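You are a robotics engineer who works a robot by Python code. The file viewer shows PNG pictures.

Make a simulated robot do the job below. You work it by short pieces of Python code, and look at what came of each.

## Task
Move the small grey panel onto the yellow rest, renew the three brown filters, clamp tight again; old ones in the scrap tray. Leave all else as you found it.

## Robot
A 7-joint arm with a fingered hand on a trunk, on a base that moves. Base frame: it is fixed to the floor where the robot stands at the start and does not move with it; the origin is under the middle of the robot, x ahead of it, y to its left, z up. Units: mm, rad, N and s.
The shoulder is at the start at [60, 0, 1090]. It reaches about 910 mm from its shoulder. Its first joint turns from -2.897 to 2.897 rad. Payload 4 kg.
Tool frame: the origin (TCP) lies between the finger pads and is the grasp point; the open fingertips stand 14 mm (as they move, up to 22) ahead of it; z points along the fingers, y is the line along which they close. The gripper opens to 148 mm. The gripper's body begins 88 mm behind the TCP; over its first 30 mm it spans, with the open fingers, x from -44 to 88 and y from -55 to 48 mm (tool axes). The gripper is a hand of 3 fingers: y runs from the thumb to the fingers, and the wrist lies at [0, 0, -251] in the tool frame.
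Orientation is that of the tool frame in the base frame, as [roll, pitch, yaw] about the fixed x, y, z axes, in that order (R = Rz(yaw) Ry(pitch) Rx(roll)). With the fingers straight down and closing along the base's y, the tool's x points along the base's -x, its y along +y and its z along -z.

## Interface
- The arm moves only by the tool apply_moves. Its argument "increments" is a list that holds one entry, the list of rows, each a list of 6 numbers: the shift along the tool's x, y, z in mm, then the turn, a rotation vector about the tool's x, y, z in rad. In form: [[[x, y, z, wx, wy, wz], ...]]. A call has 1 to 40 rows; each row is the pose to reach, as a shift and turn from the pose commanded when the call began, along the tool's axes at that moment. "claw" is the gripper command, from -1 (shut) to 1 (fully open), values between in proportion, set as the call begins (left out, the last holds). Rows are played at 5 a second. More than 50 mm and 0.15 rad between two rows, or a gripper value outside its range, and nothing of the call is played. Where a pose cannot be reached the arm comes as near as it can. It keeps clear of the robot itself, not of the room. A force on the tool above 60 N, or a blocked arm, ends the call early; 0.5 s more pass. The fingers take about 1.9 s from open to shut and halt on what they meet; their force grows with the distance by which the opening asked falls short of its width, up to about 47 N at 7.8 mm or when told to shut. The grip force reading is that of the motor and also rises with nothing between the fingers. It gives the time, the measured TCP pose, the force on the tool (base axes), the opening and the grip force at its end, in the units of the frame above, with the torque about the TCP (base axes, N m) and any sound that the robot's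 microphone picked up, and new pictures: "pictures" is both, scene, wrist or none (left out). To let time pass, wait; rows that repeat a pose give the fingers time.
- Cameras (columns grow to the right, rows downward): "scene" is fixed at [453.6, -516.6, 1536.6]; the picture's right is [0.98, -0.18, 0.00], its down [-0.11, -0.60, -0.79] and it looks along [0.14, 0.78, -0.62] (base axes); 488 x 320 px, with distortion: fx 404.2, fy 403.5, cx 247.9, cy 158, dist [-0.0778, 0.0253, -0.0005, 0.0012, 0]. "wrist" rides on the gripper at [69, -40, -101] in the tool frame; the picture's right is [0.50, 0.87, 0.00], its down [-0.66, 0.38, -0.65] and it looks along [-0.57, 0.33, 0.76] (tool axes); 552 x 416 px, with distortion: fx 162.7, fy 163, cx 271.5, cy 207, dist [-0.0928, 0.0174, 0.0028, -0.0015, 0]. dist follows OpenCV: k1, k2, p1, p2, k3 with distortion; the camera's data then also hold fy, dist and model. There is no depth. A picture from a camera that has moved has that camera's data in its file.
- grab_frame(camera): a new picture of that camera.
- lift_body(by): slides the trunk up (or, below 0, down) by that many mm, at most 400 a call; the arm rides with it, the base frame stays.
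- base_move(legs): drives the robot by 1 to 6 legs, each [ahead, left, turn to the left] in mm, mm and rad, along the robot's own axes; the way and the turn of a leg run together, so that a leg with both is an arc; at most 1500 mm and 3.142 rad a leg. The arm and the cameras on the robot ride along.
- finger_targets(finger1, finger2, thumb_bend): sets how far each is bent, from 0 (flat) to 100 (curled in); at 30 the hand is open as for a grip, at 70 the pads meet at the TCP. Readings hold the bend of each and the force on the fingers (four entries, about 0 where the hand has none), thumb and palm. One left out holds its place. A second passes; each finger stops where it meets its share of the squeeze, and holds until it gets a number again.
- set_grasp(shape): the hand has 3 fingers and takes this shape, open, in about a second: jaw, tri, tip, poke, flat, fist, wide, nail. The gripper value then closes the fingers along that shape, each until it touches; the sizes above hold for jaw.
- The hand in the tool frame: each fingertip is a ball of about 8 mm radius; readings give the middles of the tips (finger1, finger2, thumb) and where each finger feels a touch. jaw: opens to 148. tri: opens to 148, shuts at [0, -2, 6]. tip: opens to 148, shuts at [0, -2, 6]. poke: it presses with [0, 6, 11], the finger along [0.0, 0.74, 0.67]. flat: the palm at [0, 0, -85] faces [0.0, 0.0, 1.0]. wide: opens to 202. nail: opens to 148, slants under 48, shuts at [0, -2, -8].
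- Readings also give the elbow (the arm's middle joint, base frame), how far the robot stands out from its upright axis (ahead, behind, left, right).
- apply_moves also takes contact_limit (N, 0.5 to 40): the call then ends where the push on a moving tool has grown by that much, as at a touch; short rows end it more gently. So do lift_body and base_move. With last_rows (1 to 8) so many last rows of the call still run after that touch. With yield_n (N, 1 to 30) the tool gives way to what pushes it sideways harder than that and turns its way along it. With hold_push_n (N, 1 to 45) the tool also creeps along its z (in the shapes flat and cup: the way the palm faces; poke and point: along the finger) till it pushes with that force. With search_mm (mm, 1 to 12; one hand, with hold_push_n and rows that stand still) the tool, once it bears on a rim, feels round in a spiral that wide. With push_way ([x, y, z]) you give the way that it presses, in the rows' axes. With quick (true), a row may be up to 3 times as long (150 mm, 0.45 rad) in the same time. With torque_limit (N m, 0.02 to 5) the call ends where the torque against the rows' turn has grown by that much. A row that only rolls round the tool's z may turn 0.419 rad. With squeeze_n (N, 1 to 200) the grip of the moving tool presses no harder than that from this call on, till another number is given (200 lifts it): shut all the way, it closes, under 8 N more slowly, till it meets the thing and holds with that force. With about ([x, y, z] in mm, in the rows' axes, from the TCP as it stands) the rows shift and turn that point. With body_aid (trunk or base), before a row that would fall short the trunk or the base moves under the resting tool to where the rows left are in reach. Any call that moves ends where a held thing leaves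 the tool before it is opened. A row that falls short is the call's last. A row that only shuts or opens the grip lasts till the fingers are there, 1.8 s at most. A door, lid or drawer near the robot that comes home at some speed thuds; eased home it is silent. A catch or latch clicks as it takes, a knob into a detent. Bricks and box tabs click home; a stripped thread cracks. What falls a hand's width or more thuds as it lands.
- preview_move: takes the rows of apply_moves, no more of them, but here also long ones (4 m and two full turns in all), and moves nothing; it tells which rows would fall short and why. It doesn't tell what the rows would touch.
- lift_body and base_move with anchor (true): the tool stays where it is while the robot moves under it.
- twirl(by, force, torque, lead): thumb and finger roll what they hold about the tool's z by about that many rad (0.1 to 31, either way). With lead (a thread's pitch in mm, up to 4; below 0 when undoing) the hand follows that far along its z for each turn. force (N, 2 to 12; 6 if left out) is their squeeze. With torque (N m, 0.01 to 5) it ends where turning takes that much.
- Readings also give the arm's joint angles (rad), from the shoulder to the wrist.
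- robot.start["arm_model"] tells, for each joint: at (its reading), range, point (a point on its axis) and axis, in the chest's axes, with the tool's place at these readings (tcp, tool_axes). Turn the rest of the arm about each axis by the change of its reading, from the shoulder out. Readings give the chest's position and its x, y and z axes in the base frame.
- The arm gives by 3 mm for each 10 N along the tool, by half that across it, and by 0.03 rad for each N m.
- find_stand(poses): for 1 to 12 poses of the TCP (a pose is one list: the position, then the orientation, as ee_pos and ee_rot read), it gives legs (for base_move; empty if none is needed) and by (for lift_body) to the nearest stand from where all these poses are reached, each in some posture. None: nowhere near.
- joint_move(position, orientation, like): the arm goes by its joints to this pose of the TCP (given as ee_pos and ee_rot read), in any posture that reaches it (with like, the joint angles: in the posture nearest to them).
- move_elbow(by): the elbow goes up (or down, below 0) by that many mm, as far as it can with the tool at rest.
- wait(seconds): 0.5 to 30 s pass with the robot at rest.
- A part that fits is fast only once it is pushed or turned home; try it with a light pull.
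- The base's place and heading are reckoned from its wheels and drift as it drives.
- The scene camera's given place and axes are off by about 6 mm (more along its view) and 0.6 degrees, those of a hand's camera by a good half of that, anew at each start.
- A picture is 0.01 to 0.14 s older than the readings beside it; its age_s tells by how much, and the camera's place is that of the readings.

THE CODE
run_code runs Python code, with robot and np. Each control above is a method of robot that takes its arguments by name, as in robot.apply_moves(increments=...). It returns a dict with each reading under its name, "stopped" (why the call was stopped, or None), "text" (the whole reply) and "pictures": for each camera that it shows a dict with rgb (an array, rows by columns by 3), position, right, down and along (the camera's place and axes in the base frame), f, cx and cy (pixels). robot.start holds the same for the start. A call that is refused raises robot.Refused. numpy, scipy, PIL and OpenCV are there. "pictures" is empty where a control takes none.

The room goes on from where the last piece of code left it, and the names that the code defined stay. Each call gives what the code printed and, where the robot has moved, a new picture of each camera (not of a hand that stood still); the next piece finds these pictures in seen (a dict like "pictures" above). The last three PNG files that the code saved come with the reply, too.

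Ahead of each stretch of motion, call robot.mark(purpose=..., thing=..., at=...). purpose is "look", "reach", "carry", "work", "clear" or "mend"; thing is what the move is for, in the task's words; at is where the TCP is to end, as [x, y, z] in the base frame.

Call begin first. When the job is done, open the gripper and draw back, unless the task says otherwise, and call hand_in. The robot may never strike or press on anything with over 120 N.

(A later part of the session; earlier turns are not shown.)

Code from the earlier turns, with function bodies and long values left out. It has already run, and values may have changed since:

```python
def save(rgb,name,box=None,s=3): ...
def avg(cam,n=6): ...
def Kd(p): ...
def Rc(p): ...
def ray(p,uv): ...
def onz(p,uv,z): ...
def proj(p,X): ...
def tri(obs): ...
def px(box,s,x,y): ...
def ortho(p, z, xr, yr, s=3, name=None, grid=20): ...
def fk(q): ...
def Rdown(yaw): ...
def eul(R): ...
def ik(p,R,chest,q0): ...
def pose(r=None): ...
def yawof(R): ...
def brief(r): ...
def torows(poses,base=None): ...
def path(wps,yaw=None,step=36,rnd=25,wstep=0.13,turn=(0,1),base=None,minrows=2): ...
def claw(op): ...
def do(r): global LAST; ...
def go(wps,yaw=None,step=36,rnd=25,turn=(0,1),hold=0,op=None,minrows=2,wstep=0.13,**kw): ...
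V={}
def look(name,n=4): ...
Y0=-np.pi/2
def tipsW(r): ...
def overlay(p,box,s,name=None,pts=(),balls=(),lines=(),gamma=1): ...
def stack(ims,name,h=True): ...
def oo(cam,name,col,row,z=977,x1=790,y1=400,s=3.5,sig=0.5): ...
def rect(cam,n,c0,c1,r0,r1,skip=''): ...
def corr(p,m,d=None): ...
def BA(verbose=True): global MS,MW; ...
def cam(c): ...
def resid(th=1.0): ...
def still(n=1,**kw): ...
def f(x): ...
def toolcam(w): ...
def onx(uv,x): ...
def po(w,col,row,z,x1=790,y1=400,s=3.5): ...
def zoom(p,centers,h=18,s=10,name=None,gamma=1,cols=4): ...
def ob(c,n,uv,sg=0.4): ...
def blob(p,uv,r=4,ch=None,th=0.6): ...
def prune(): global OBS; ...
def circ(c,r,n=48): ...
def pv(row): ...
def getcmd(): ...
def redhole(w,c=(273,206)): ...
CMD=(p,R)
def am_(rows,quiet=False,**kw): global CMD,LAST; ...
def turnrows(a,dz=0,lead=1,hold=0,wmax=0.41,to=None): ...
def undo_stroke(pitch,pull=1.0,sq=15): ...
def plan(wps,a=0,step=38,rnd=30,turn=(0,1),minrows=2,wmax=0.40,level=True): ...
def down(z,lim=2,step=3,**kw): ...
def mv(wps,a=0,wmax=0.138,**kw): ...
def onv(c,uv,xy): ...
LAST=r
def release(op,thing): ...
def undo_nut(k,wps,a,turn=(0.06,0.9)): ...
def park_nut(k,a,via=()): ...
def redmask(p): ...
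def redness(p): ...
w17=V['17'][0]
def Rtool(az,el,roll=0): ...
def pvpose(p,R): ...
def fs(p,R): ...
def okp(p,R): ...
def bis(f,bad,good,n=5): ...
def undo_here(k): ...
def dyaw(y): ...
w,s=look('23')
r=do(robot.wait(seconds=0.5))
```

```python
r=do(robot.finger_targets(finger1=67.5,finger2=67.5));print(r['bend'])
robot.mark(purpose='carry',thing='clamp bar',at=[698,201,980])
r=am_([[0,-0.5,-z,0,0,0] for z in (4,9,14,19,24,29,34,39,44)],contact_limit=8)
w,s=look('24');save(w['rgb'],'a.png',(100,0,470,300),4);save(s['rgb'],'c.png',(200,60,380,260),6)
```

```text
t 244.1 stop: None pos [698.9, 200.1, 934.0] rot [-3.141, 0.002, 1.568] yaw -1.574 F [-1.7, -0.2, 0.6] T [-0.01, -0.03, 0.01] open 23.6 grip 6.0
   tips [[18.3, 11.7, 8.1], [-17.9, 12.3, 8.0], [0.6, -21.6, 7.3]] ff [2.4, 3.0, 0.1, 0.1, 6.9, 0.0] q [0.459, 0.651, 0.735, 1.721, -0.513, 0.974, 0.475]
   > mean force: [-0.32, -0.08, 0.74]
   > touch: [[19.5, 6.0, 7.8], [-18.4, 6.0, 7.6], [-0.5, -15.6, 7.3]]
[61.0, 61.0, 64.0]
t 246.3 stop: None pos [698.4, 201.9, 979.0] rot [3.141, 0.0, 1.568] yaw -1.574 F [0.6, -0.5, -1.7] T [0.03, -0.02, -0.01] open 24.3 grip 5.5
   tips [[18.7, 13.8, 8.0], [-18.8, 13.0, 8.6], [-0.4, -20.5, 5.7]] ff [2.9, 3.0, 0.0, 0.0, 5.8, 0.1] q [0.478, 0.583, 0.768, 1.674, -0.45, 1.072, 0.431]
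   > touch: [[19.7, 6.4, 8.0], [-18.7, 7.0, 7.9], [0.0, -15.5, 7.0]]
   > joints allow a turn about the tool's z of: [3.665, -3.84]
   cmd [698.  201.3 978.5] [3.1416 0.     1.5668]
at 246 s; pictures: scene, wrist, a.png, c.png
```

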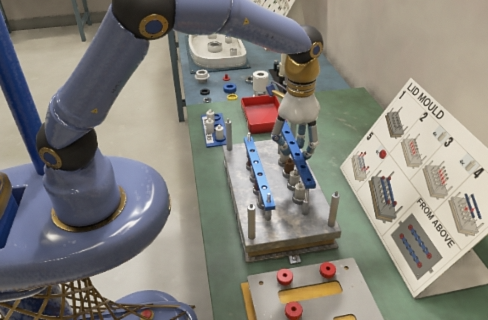

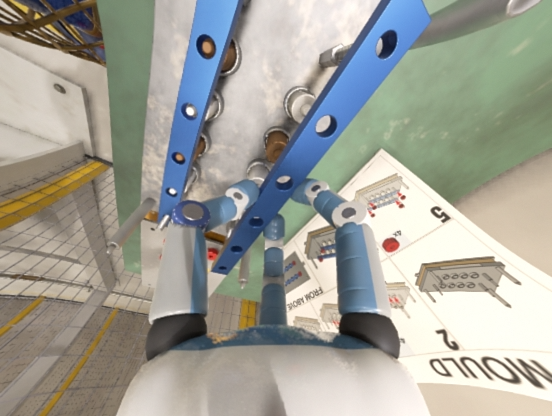

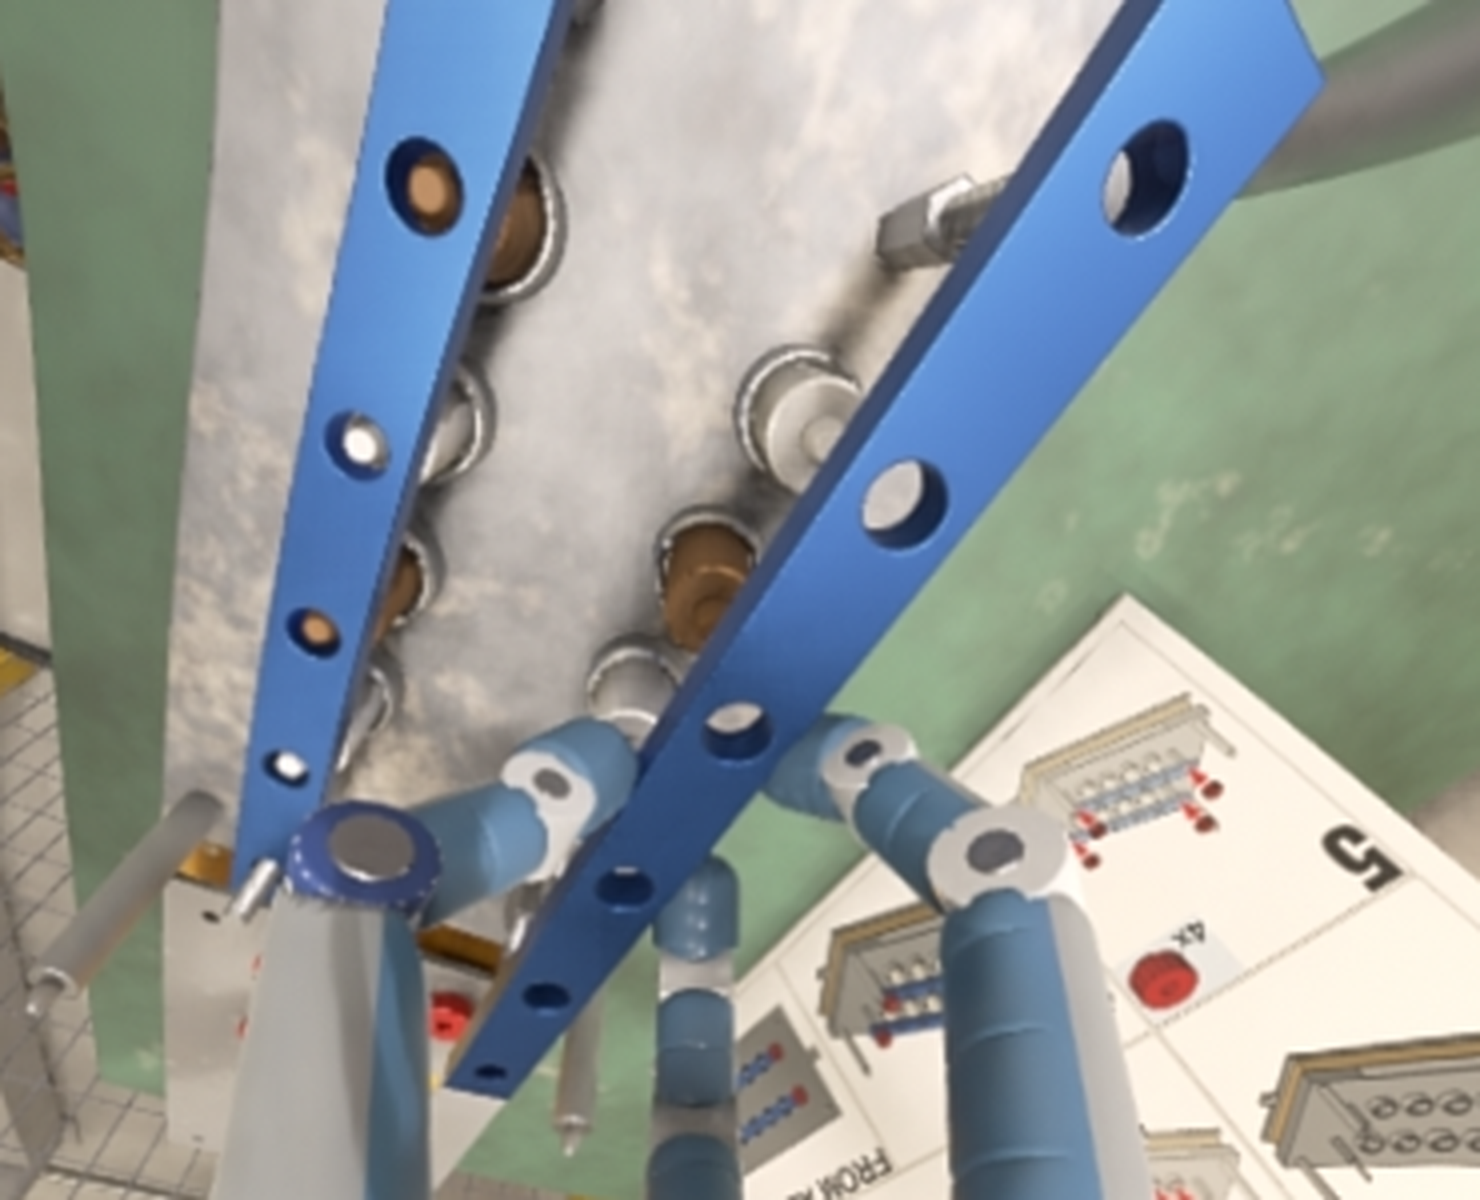

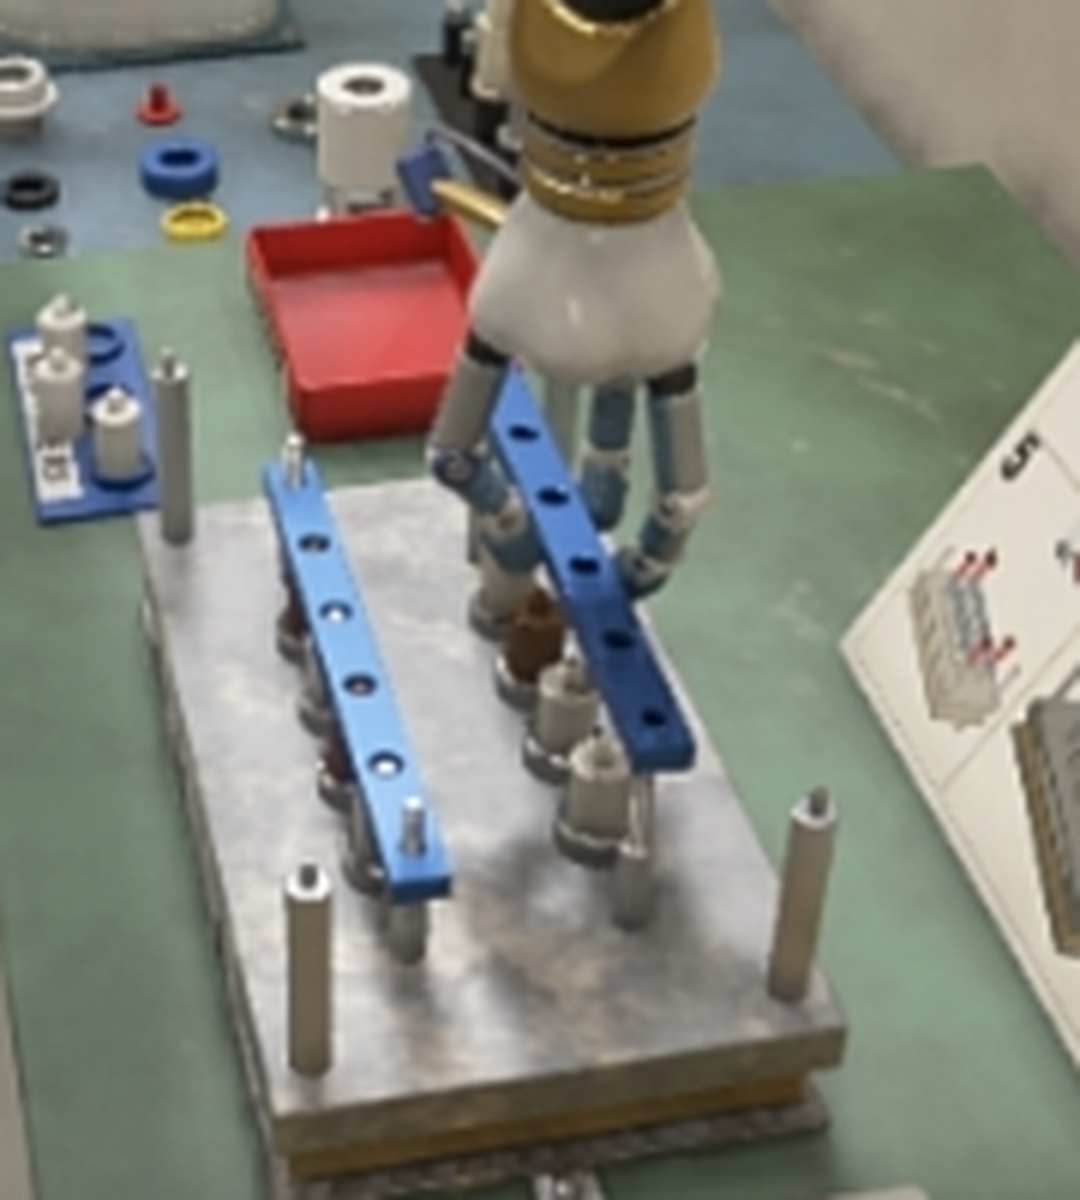

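```python
robot.mark(purpose='carry',thing='clamp bar',at=[497,-75,839])
mv([(696,201,1015),(497,-75,1015),(497,-75,850)],0,rnd=45,step=32)
if not LAST['stopped']: mv([(497,-75,833)],step=3.5,contact_limit=2.5,check=False)
w,s=look('25');save(w['rgb'],'a.png',None,2.5);save(s['rgb'],'c.png',None,3)
```

```text
t 250.5 stop: None pos [498.0, -74.6, 849.9] rot [-3.141, 0.0, 1.568] yaw -1.574 F [-0.2, -0.1, -1.6] T [-0.05, -0.01, -0.01] open 24.4 grip 5.3
   tips [[20.1, 14.2, 7.8], [-18.8, 13.0, 8.6], [-0.4, -20.5, 5.7]] ff [3.0, 3.1, 0.1, 0.1, 5.8, 0.0] q [1.143, 0.522, 0.49, 2.203, -0.49, 0.524, -0.272]
   > touch: [[20.7, 8.0, 7.8], [-19.2, 7.0, 8.5], [0.2, -14.7, 7.2]]
   > joints allow a turn about the tool's z of: [4.712, -3.316]
   cmd [497. -75. 850.] [3.1416 0.     1.5668]
t 252.3 stop: stopped in row 7: the force on the tool changed by as much as was asked; the commanded pose now lies on the row's line, as far along as the tool got pos [497.4, -75.8, 838.3] rot [3.141, 0.002, 1.568] yaw -1.574 F [-0.3, 0.0, -0.7] T [-0.01, -0.02, 0.02] open 26.0 grip 1.3
   tips [[19.4, 12.3, 8.7], [-19.0, 12.1, 9.6], [0.2, -23.3, 6.2]] ff [0.9, 0.8, 0.1, 0.0, 1.6, 0.0] q [1.143, 0.557, 0.489, 2.203, -0.546, 0.499, -0.225]
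   > touch: [[19.5, 4.9, 8.1], [-20.5, 5.7, 9.9], [0.5, -17.8, 6.3]]
   > joints allow a turn about the tool's z of: [4.712, -3.316]
   > stopped in row 7: the force on the tool changed by as much as was asked; the commanded pose now lies on the row's line, as far along as the tool got
   cmd [497.02 -75.2  837.9 ] [3.141  0.0007 1.5678]
at 252 s; pictures: scene, wrist, a.png, c.png
```

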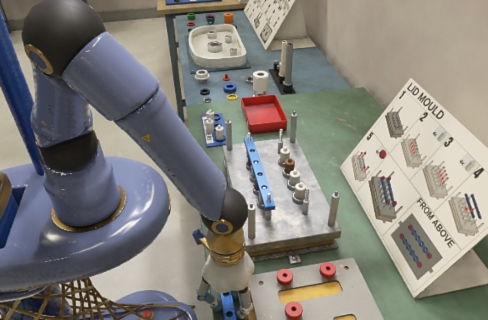

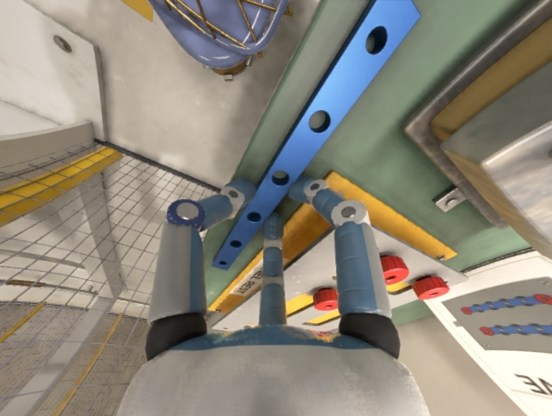

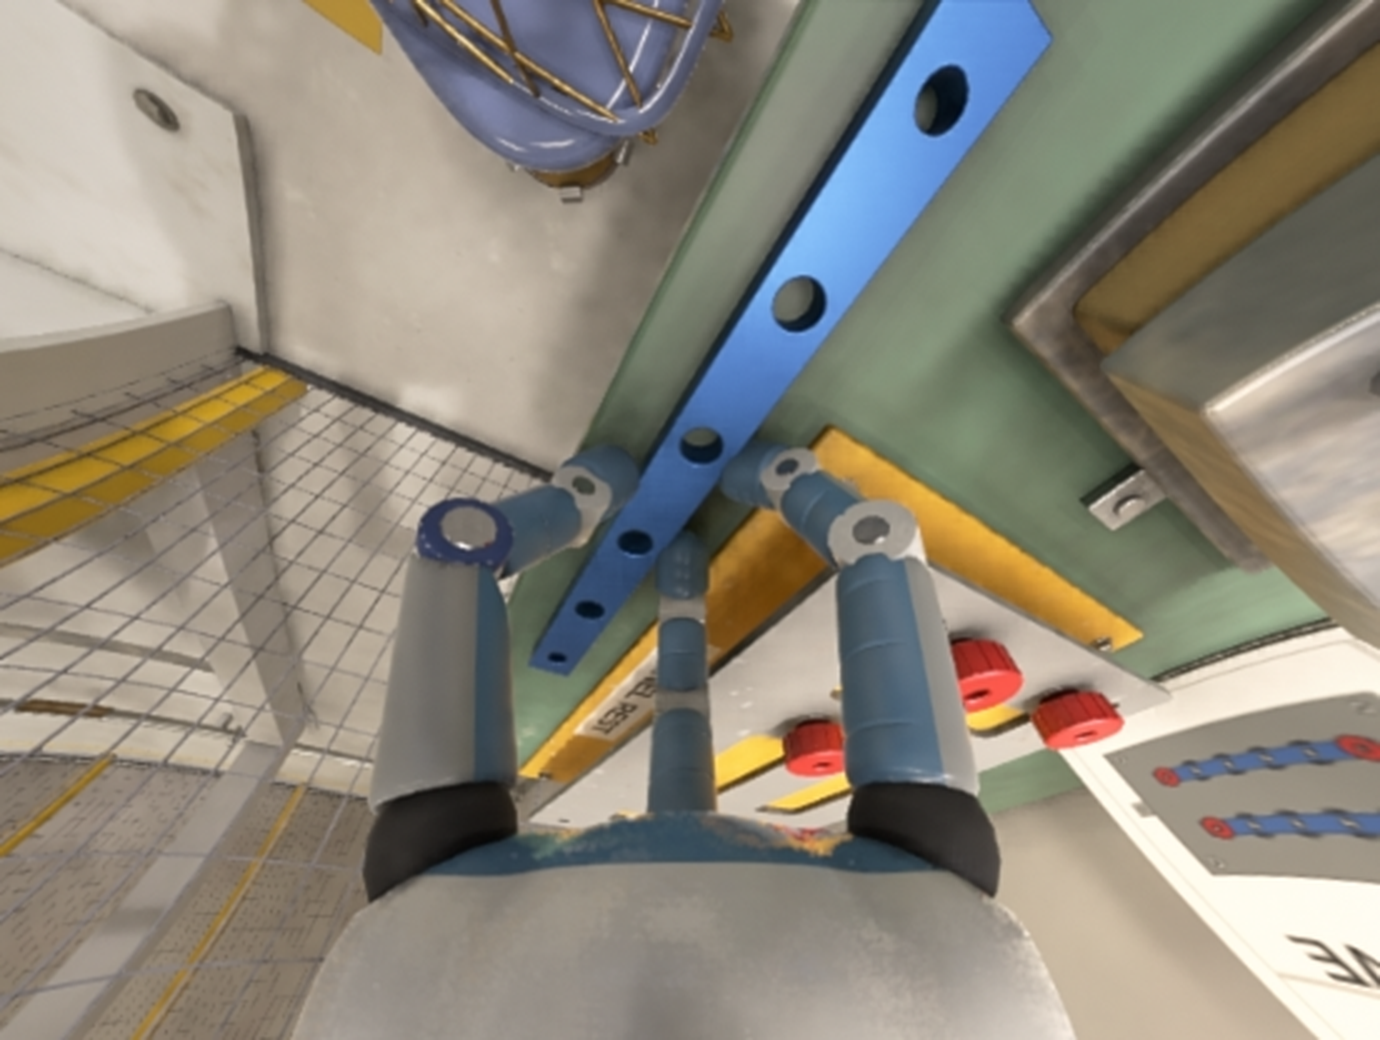

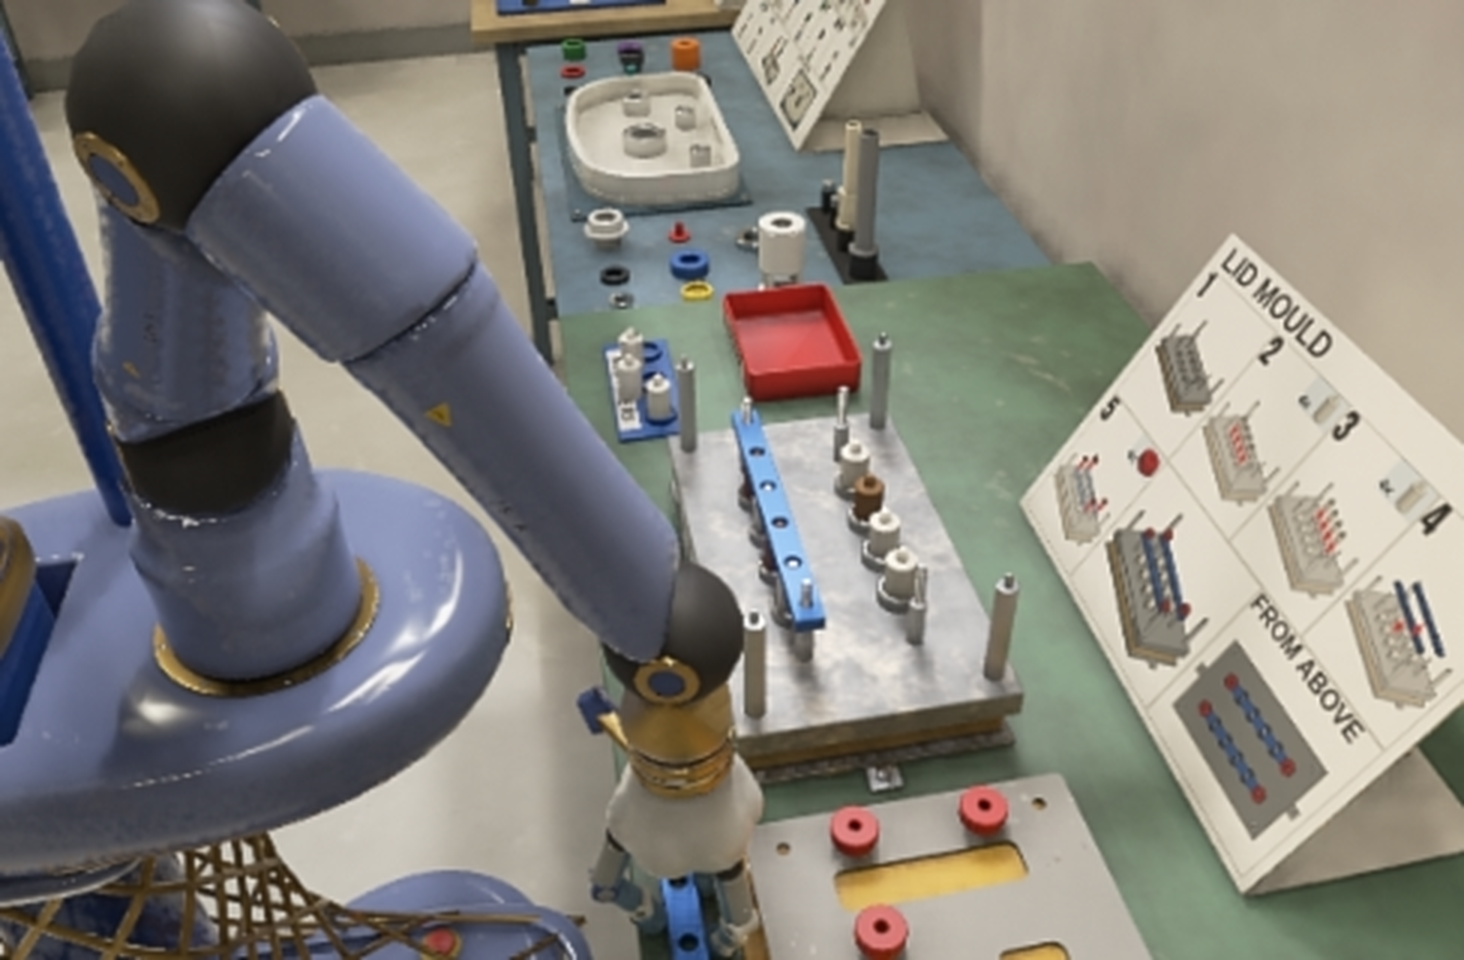

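```python
release(50,'clamp bar')
w,s=look('26');ortho(cam(w),833,(440,560),(-230,80),4.5,'b.png',10)
robot.mark(purpose='reach',thing='clamp bar',at=[615,201,935])
mv([(497,-75,940),(520,20,1020),(615,201,1010),(615,201,935.5)],0,rnd=40,squeeze_n=10)
if not LAST['stopped'] and np.linalg.norm(LAST['contact_force'])<3:
    r=do(robot.finger_targets(finger1=67.5,finger2=67.5,thumb_bend=63));print(r['bend'])
    if min(r['finger forces'][:2])<1.8: r=do(robot.wait(seconds=0.5))
    robot.mark(purpose='carry',thing='clamp bar',at=[496,201,839])
    r=am_([[0,-0.5,-z,0,0,0] for z in (4,9,14,19,24,29,34,39,44)],contact_limit=8)
w,s=look('27');save(w['rgb'],'a.png',(100,0,470,300),4);save(s['rgb'],'c.png',(170,60,380,320),5)
```

```text
t 253.7 None pos [497.4, -75.9, 838.1] cmd [497.  -75.2 837.9] yaw -1.57 F [0.2, -0.1, 0.3] Tz -0.02 op 51.7 g 0.0 q7 -0.225 ['mean force: [0.11, -0.09, 0.2]']
t 257.2 stop: None pos [613.5, 200.1, 934.7] rot [-3.141, 0.002, 1.568] yaw -1.574 F [-0.3, -0.1, 0.0] T [0.05, 0.0, -0.02] open 50.9 grip 0.1
   tips [[29.2, 16.6, 6.0], [-28.8, 17.4, 5.9], [-0.3, -33.9, 5.9]] ff [0.0, 0.0, 0.1, 0.0, 0.0, 0.0] q [0.604, 0.459, 0.833, 2.053, -0.463, 0.827, 0.504]
   > joints allow a turn about the tool's z of: [3.84, -4.014]
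   cmd [615.  201.  935.5] [3.1416 0.     1.5678]
t 258.4 stop: None pos [612.6, 199.3, 934.8] rot [-3.141, 0.0, 1.568] yaw -1.574 F [-2.9, -0.3, -0.5] T [0.01, -0.01, 0.0] open 25.1 grip 3.9
   tips [[19.9, 13.2, 8.0], [-21.4, 12.8, 8.4], [-0.2, -21.2, 5.8]] ff [1.2, 1.6, 0.0, 0.1, 5.2, 0.0] q [0.606, 0.457, 0.834, 2.054, -0.461, 0.826, 0.503]
   > mean force: [-0.34, -0.23, 0.0]
   > touch: [[20.2, 5.3, 7.9], [-20.9, 6.4, 8.2], [-0.4, -15.8, 5.9]]
[60.0, 60.0, 63.0]
t 258.9 stop: None pos [612.6, 199.3, 934.9] rot [-3.141, 0.0, 1.568] yaw -1.574 F [-3.4, -0.4, -0.2] T [-0.01, 0.0, 0.0] open 24.7 grip 5.9
   tips [[19.9, 13.4, 8.2], [-19.3, 13.3, 7.7], [-0.2, -21.2, 5.8]] ff [1.9, 2.7, 0.0, 0.0, 7.4, 0.1] q [0.606, 0.456, 0.834, 2.054, -0.461, 0.826, 0.503]
   > mean force: [-3.0, -0.23, -0.23]
   > touch: [[20.3, 6.2, 9.3], [-19.4, 5.9, 8.4], [-0.2, -16.0, 5.8]]
t 261.1 stop: None pos [614.7, 201.4, 980.6] rot [3.141, 0.0, 1.568] yaw -1.574 F [0.3, 0.8, -1.8] T [-0.01, 0.0, -0.02] open 24.6 grip 5.8
   tips [[19.2, 13.2, 9.0], [-19.3, 13.3, 7.7], [0.4, -20.5, 5.5]] ff [2.8, 3.1, 0.1, 0.1, 5.8, 0.0] q [0.682, 0.372, 0.922, 2.002, -0.367, 0.941, 0.429]
   > touch: [[20.0, 8.2, 8.1], [-19.6, 7.0, 7.7], [-0.7, -14.0, 6.6]]
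   > joints allow a turn about the tool's z of: [2.793, -4.189]
   cmd [614.5 201.  979.5] [3.1416 0.     1.5678]
at 261 s; pictures: scene, wrist, b.png, a.png, c.png
```

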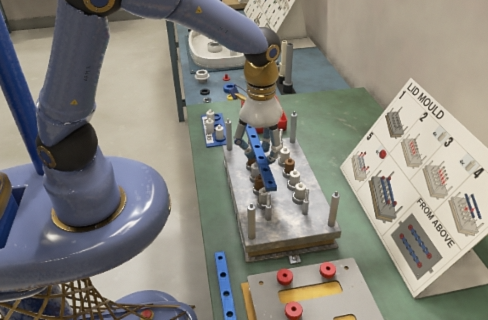

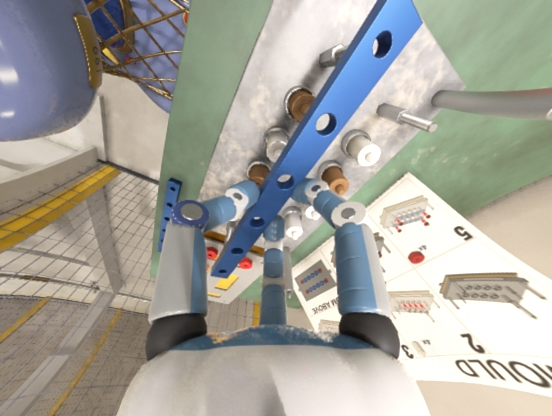

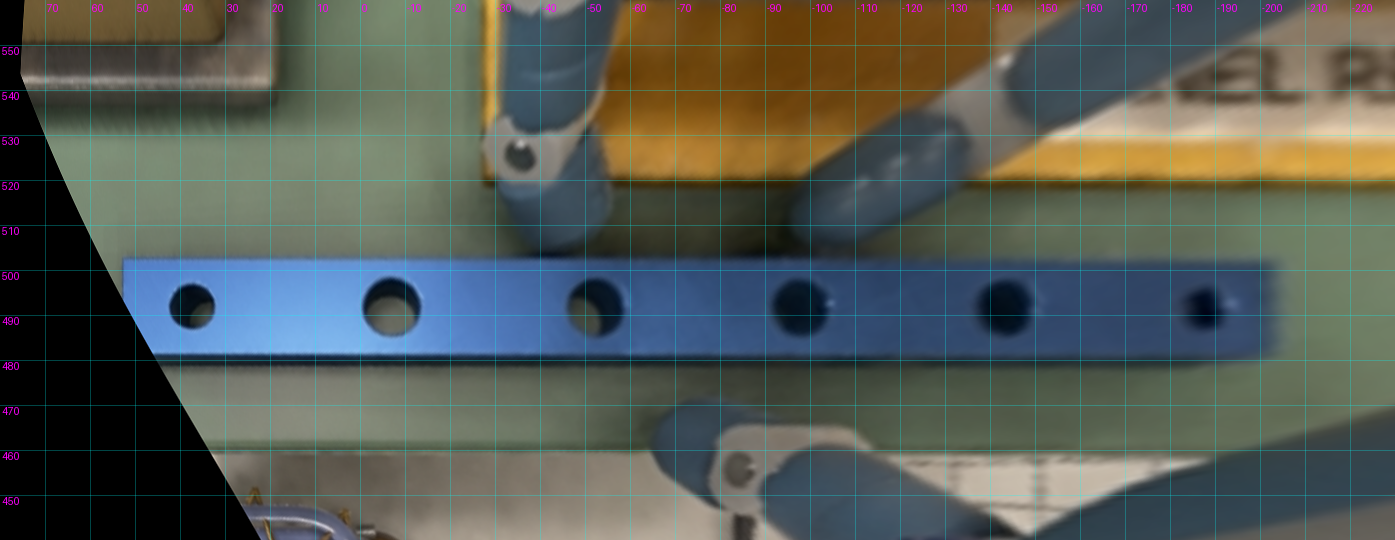

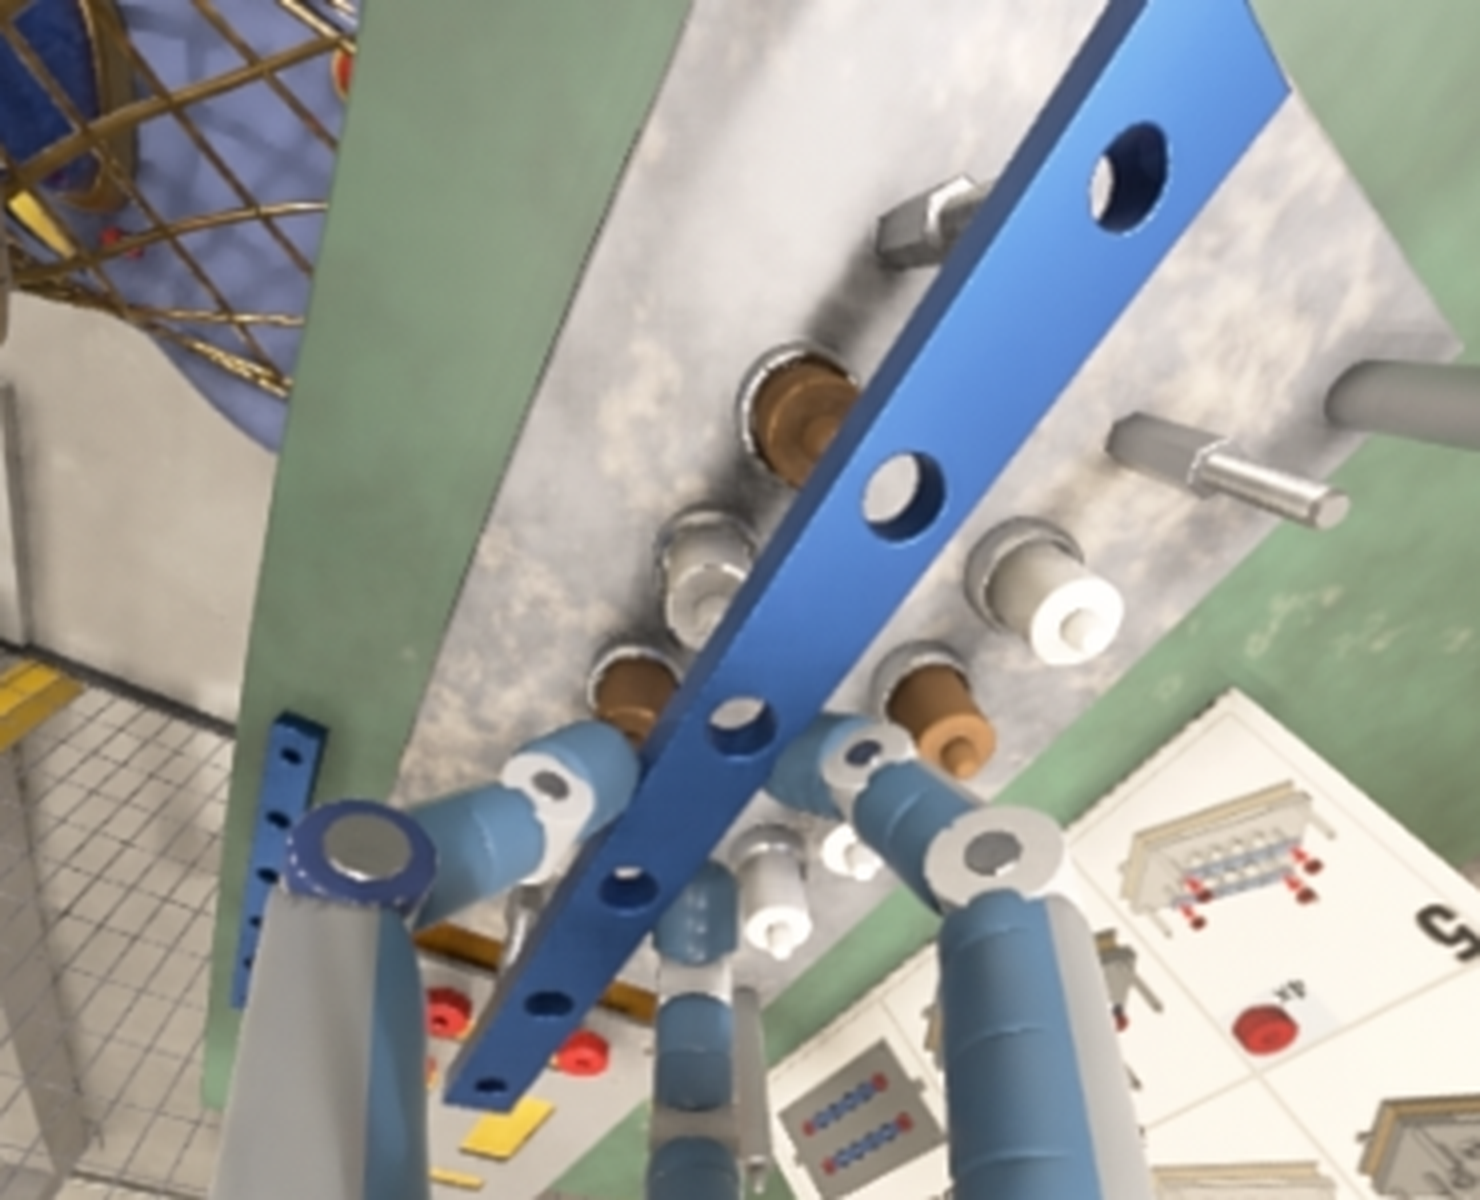

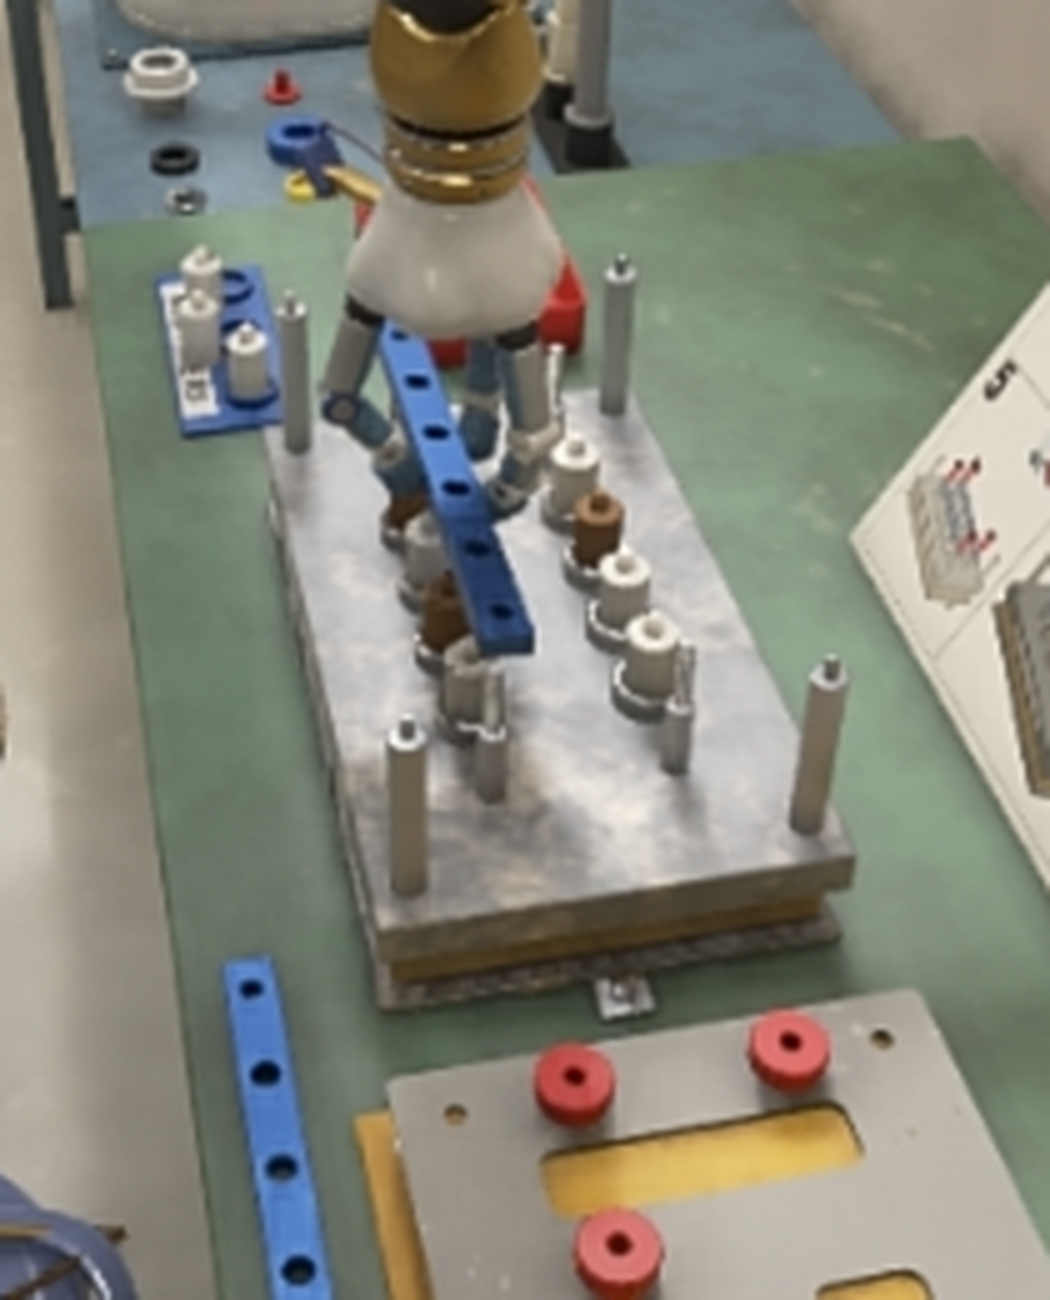

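```python
mv([(612,201,1003),(494.5,205,1003),(494.5,205,850)],0,rnd=40,step=30)
if not LAST['stopped']: mv([(494.5,205,833)],step=3.5,contact_limit=2.5,check=False)
if LAST['stopped'] and 835<LAST['ee_pos'][2]<842: release(50,'clamp bar')
w,s=look('28');ortho(cam(w),833,(440,560),(50,360),4.5,'b.png',10);save(s['rgb'],'c.png',(170,60,380,320),5)
def sp_obs():
    c16=cam(V['16'][0]);S=cam(V['17'][1]);out={}
    for n,a,b in [('tip near',px((170,120),6,468,843),(218.6,123.3)),('tip mid',px((170,120),6,434,908),(208.7,117.6)),('tip far',px((170,120),6,333,938),(209.2,109.3))]:
        out[n]=tri([(c16,a),(S,b)]);print(n,out[n])
    return out
sp_obs()
zoom(V['16'][0],[(237,258)],36,14,'a.png')
```

```text
t 263.9 stop: None pos [491.6, 204.0, 849.2] rot [-3.139, 0.0, 1.568] yaw -1.574 F [0.0, -0.1, -2.3] T [-0.01, 0.02, -0.02] open 24.6 grip 5.6
   tips [[19.2, 13.2, 9.0], [-19.3, 13.3, 7.7], [0.4, -20.5, 5.5]] ff [2.9, 3.1, 0.0, 0.0, 5.8, 0.1] q [0.483, 0.407, 0.681, 2.515, -0.707, 0.393, 0.827]
   > touch: [[20.0, 8.0, 8.3], [-19.9, 7.6, 8.6], [-0.1, -14.7, 6.1]]
   > joints allow a turn about the tool's z of: [4.014, -4.363]
   cmd [494.5 205.  850. ] [3.1416 0.     1.5678]
t 265.6 stop: stopped in row 6: the force on the tool changed by as much as was asked; the commanded pose now lies on the row's line, as far along as the tool got pos [494.8, 205.0, 839.1] rot [3.141, 0.0, 1.568] yaw -1.574 F [0.7, -0.3, -0.7] T [0.0, -0.01, -0.03] open 26.7 grip 1.1
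   tips [[20.3, 13.1, 9.1], [-19.8, 12.5, 8.4], [-0.2, -23.7, 7.0]] ff [0.6, 0.6, 0.0, 0.0, 0.8, 0.0] q [0.424, 0.436, 0.618, 2.512, -0.761, 0.363, 0.88]
   > touch: [[19.3, 6.1, 9.4], [-18.8, 3.2, 8.9], [0.0, -16.5, 7.2]]
   > joints allow a turn about the tool's z of: [4.014, -4.363]
   > stopped in row 6: the force on the tool changed by as much as was asked; the commanded pose now lies on the row's line, as far along as the tool got
   cmd [494.47 205.08 838.51] [-3.1413  0.      1.5675]
t 266.3 None pos [494.8, 205.0, 839.4] cmd [494.5 205.1 838.5] yaw -1.57 F [-0.3, 0.1, -0.1] Tz -0.02 op 25.1 g 0.0 q7 0.878 ['mean force: [0.35, 0.3, -0.35]']
tip near (array([552.22744389, 490.79542305, 878.37236739]), [1.8200167983704993, 1.820016798370376])
tip mid (array([527.01483792, 532.51444311, 877.17399088]), [0.5592985492763005, 0.5592985492762457])
tip far (array([534.03342991, 582.51347033, 876.65728628]), [0.03652088455501064, 0.03652088455502064])
at 267 s; pictures: scene, wrist, b.png, c.png, a.png
```

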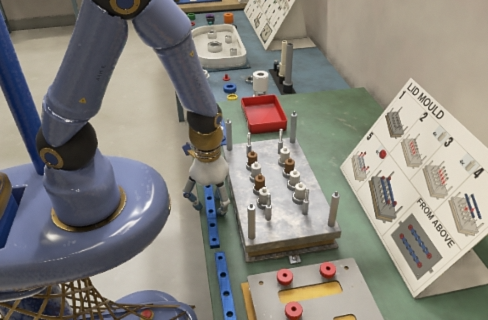

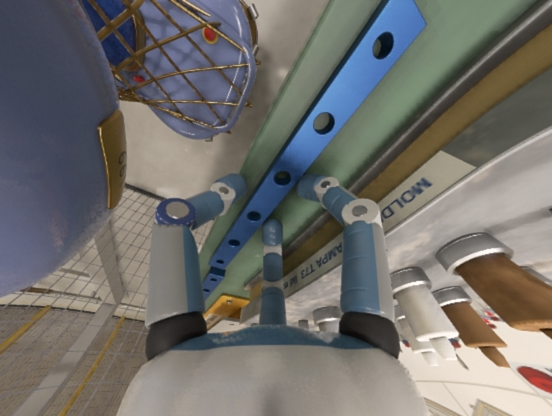

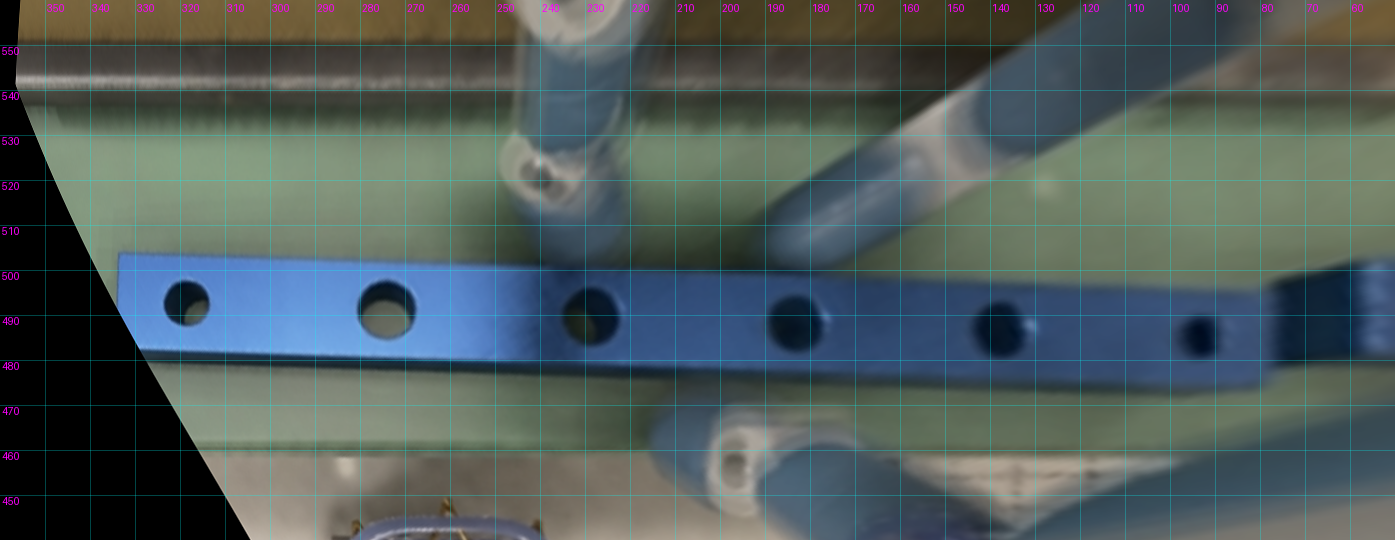

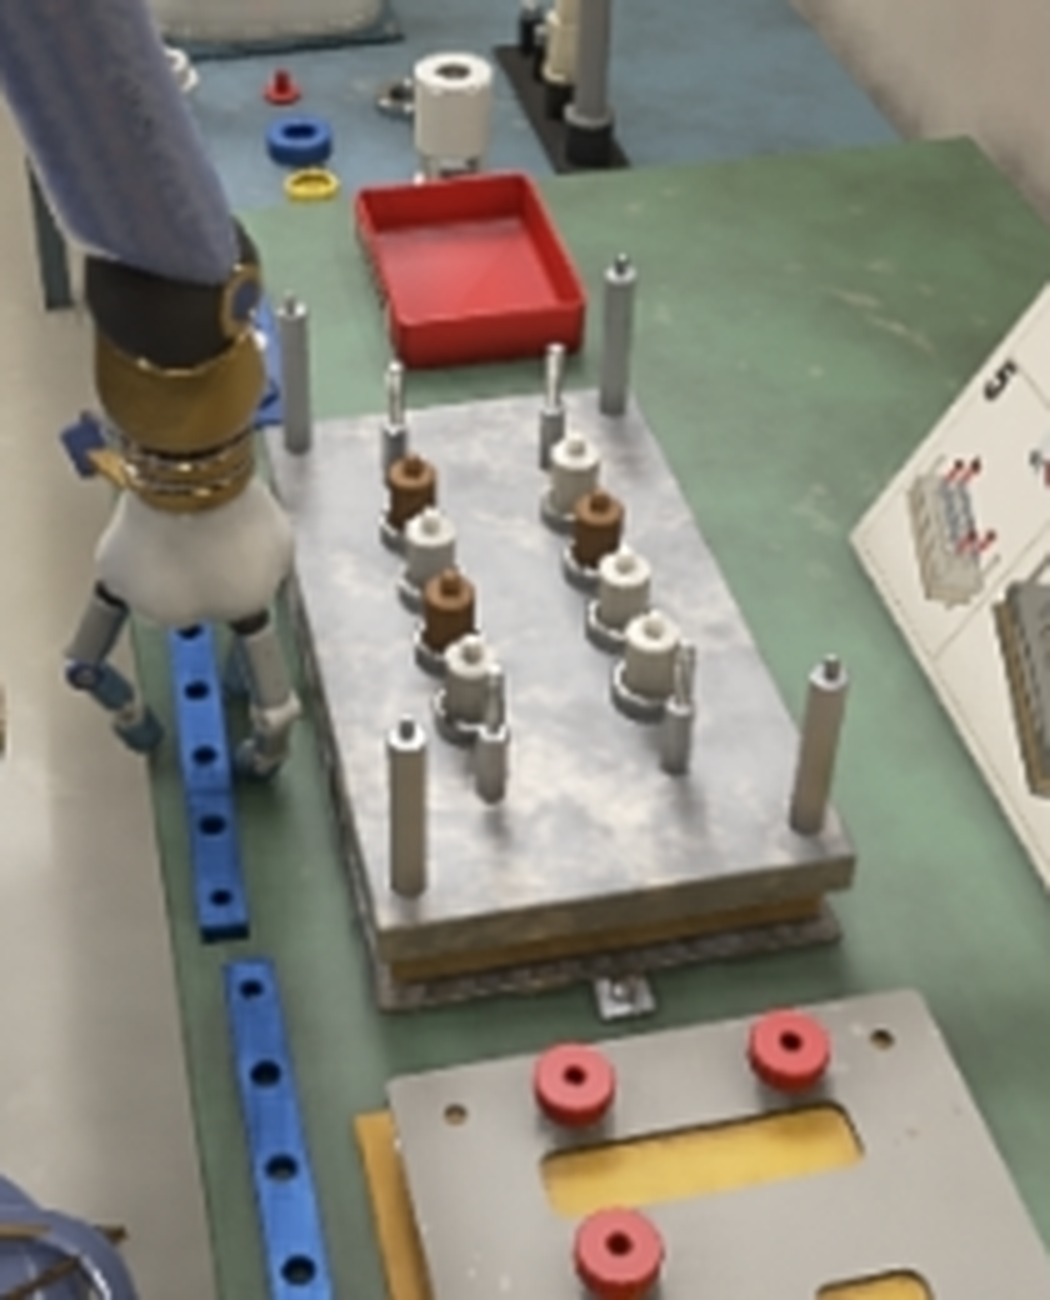

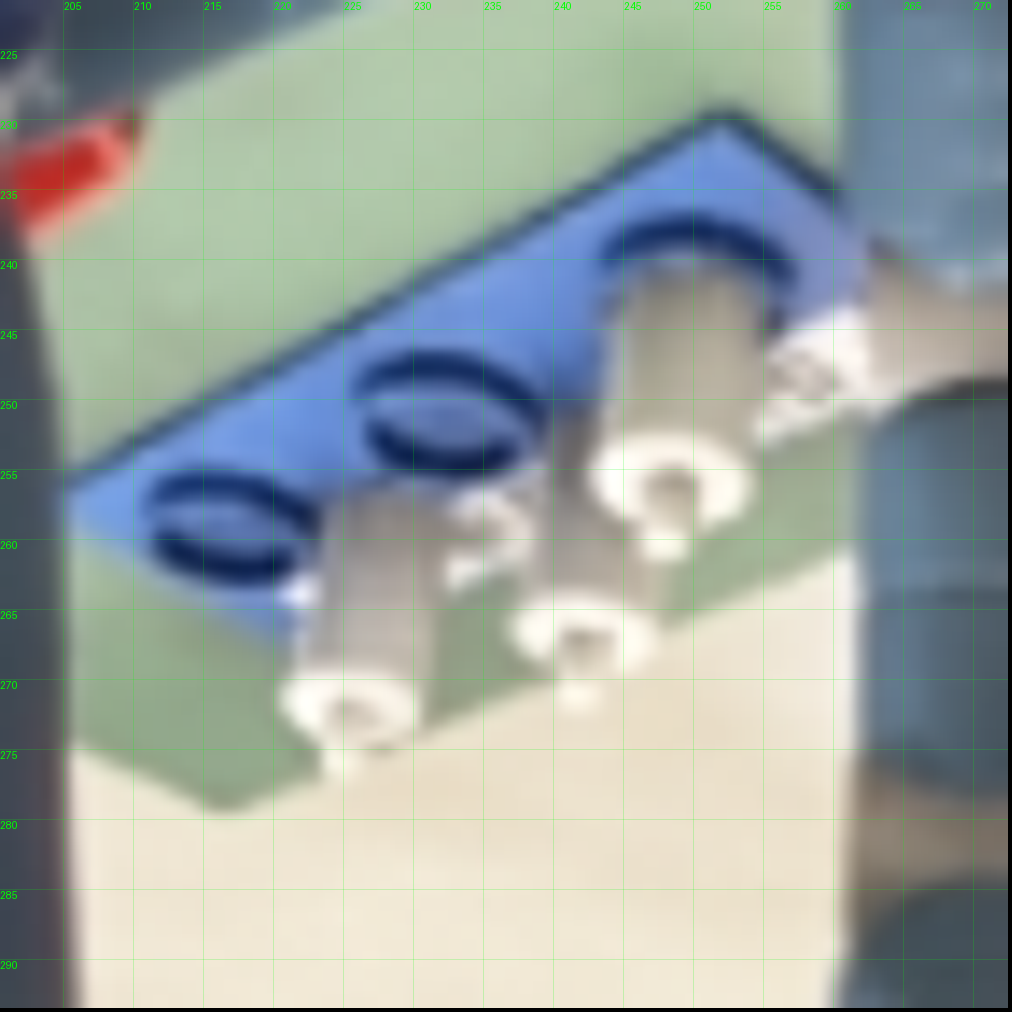

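```python
w,s=look('28')
c=cam(V['20'][0]);S=cam(V['17'][1])
for n,a,b in [('far-right near y',(97,85.5),px((200,60),5,435,306)),('near-left',(159,158),px((200,60),5,246,323)),('left far y',(83,196),px((200,60),5,206,189))]: print(n,tri([(c,a),(S,b)]))
ortho(c,854,(480,800),(420,700),3,'a.png',20)
L=[]
for xx in (608.2,691.1):
    for yy in (133,178.2,223.5,268.7): L+=[circ((xx,yy,882),15),circ((xx,yy,892),15),circ((xx,yy,892),12.5),circ((xx,yy,922),11),circ((xx,yy,934),3.5)]
overlay(cam(w),(380,220,552,400),7,'b.png',lines=L)
overlay(cam(V['27'][0]),(240,80,400,250),8,'c.png',lines=L)
print(tri([(cam(V['18'][0]),(157.2,124.2)),(cam(w17),(417.8,76.8)),(cam(V['27'][0]),(129.3,60)),(cam(w),(138.5,78.3))]))
```

```text
far-right near y (array([745.45741504, 453.68239034, 887.82361953]), [2.8881655326724216, 2.8881655326724878])
near-left (array([646.09863023, 472.56426426, 870.12104913]), [9.127193182567375, 9.127193182567593])
left far y (array([647.21946252, 657.82659173, 864.6483948 ]), [0.1008058643469198, 0.10080586434732727])
(array([ 54.14481574,  65.65671647, 277.14313678]), [2.1717431050343756, 1.256956055926406, 0.9345428600512578, 0.2780635227545368])
at 267 s; pictures: a.png, b.png, c.png
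```

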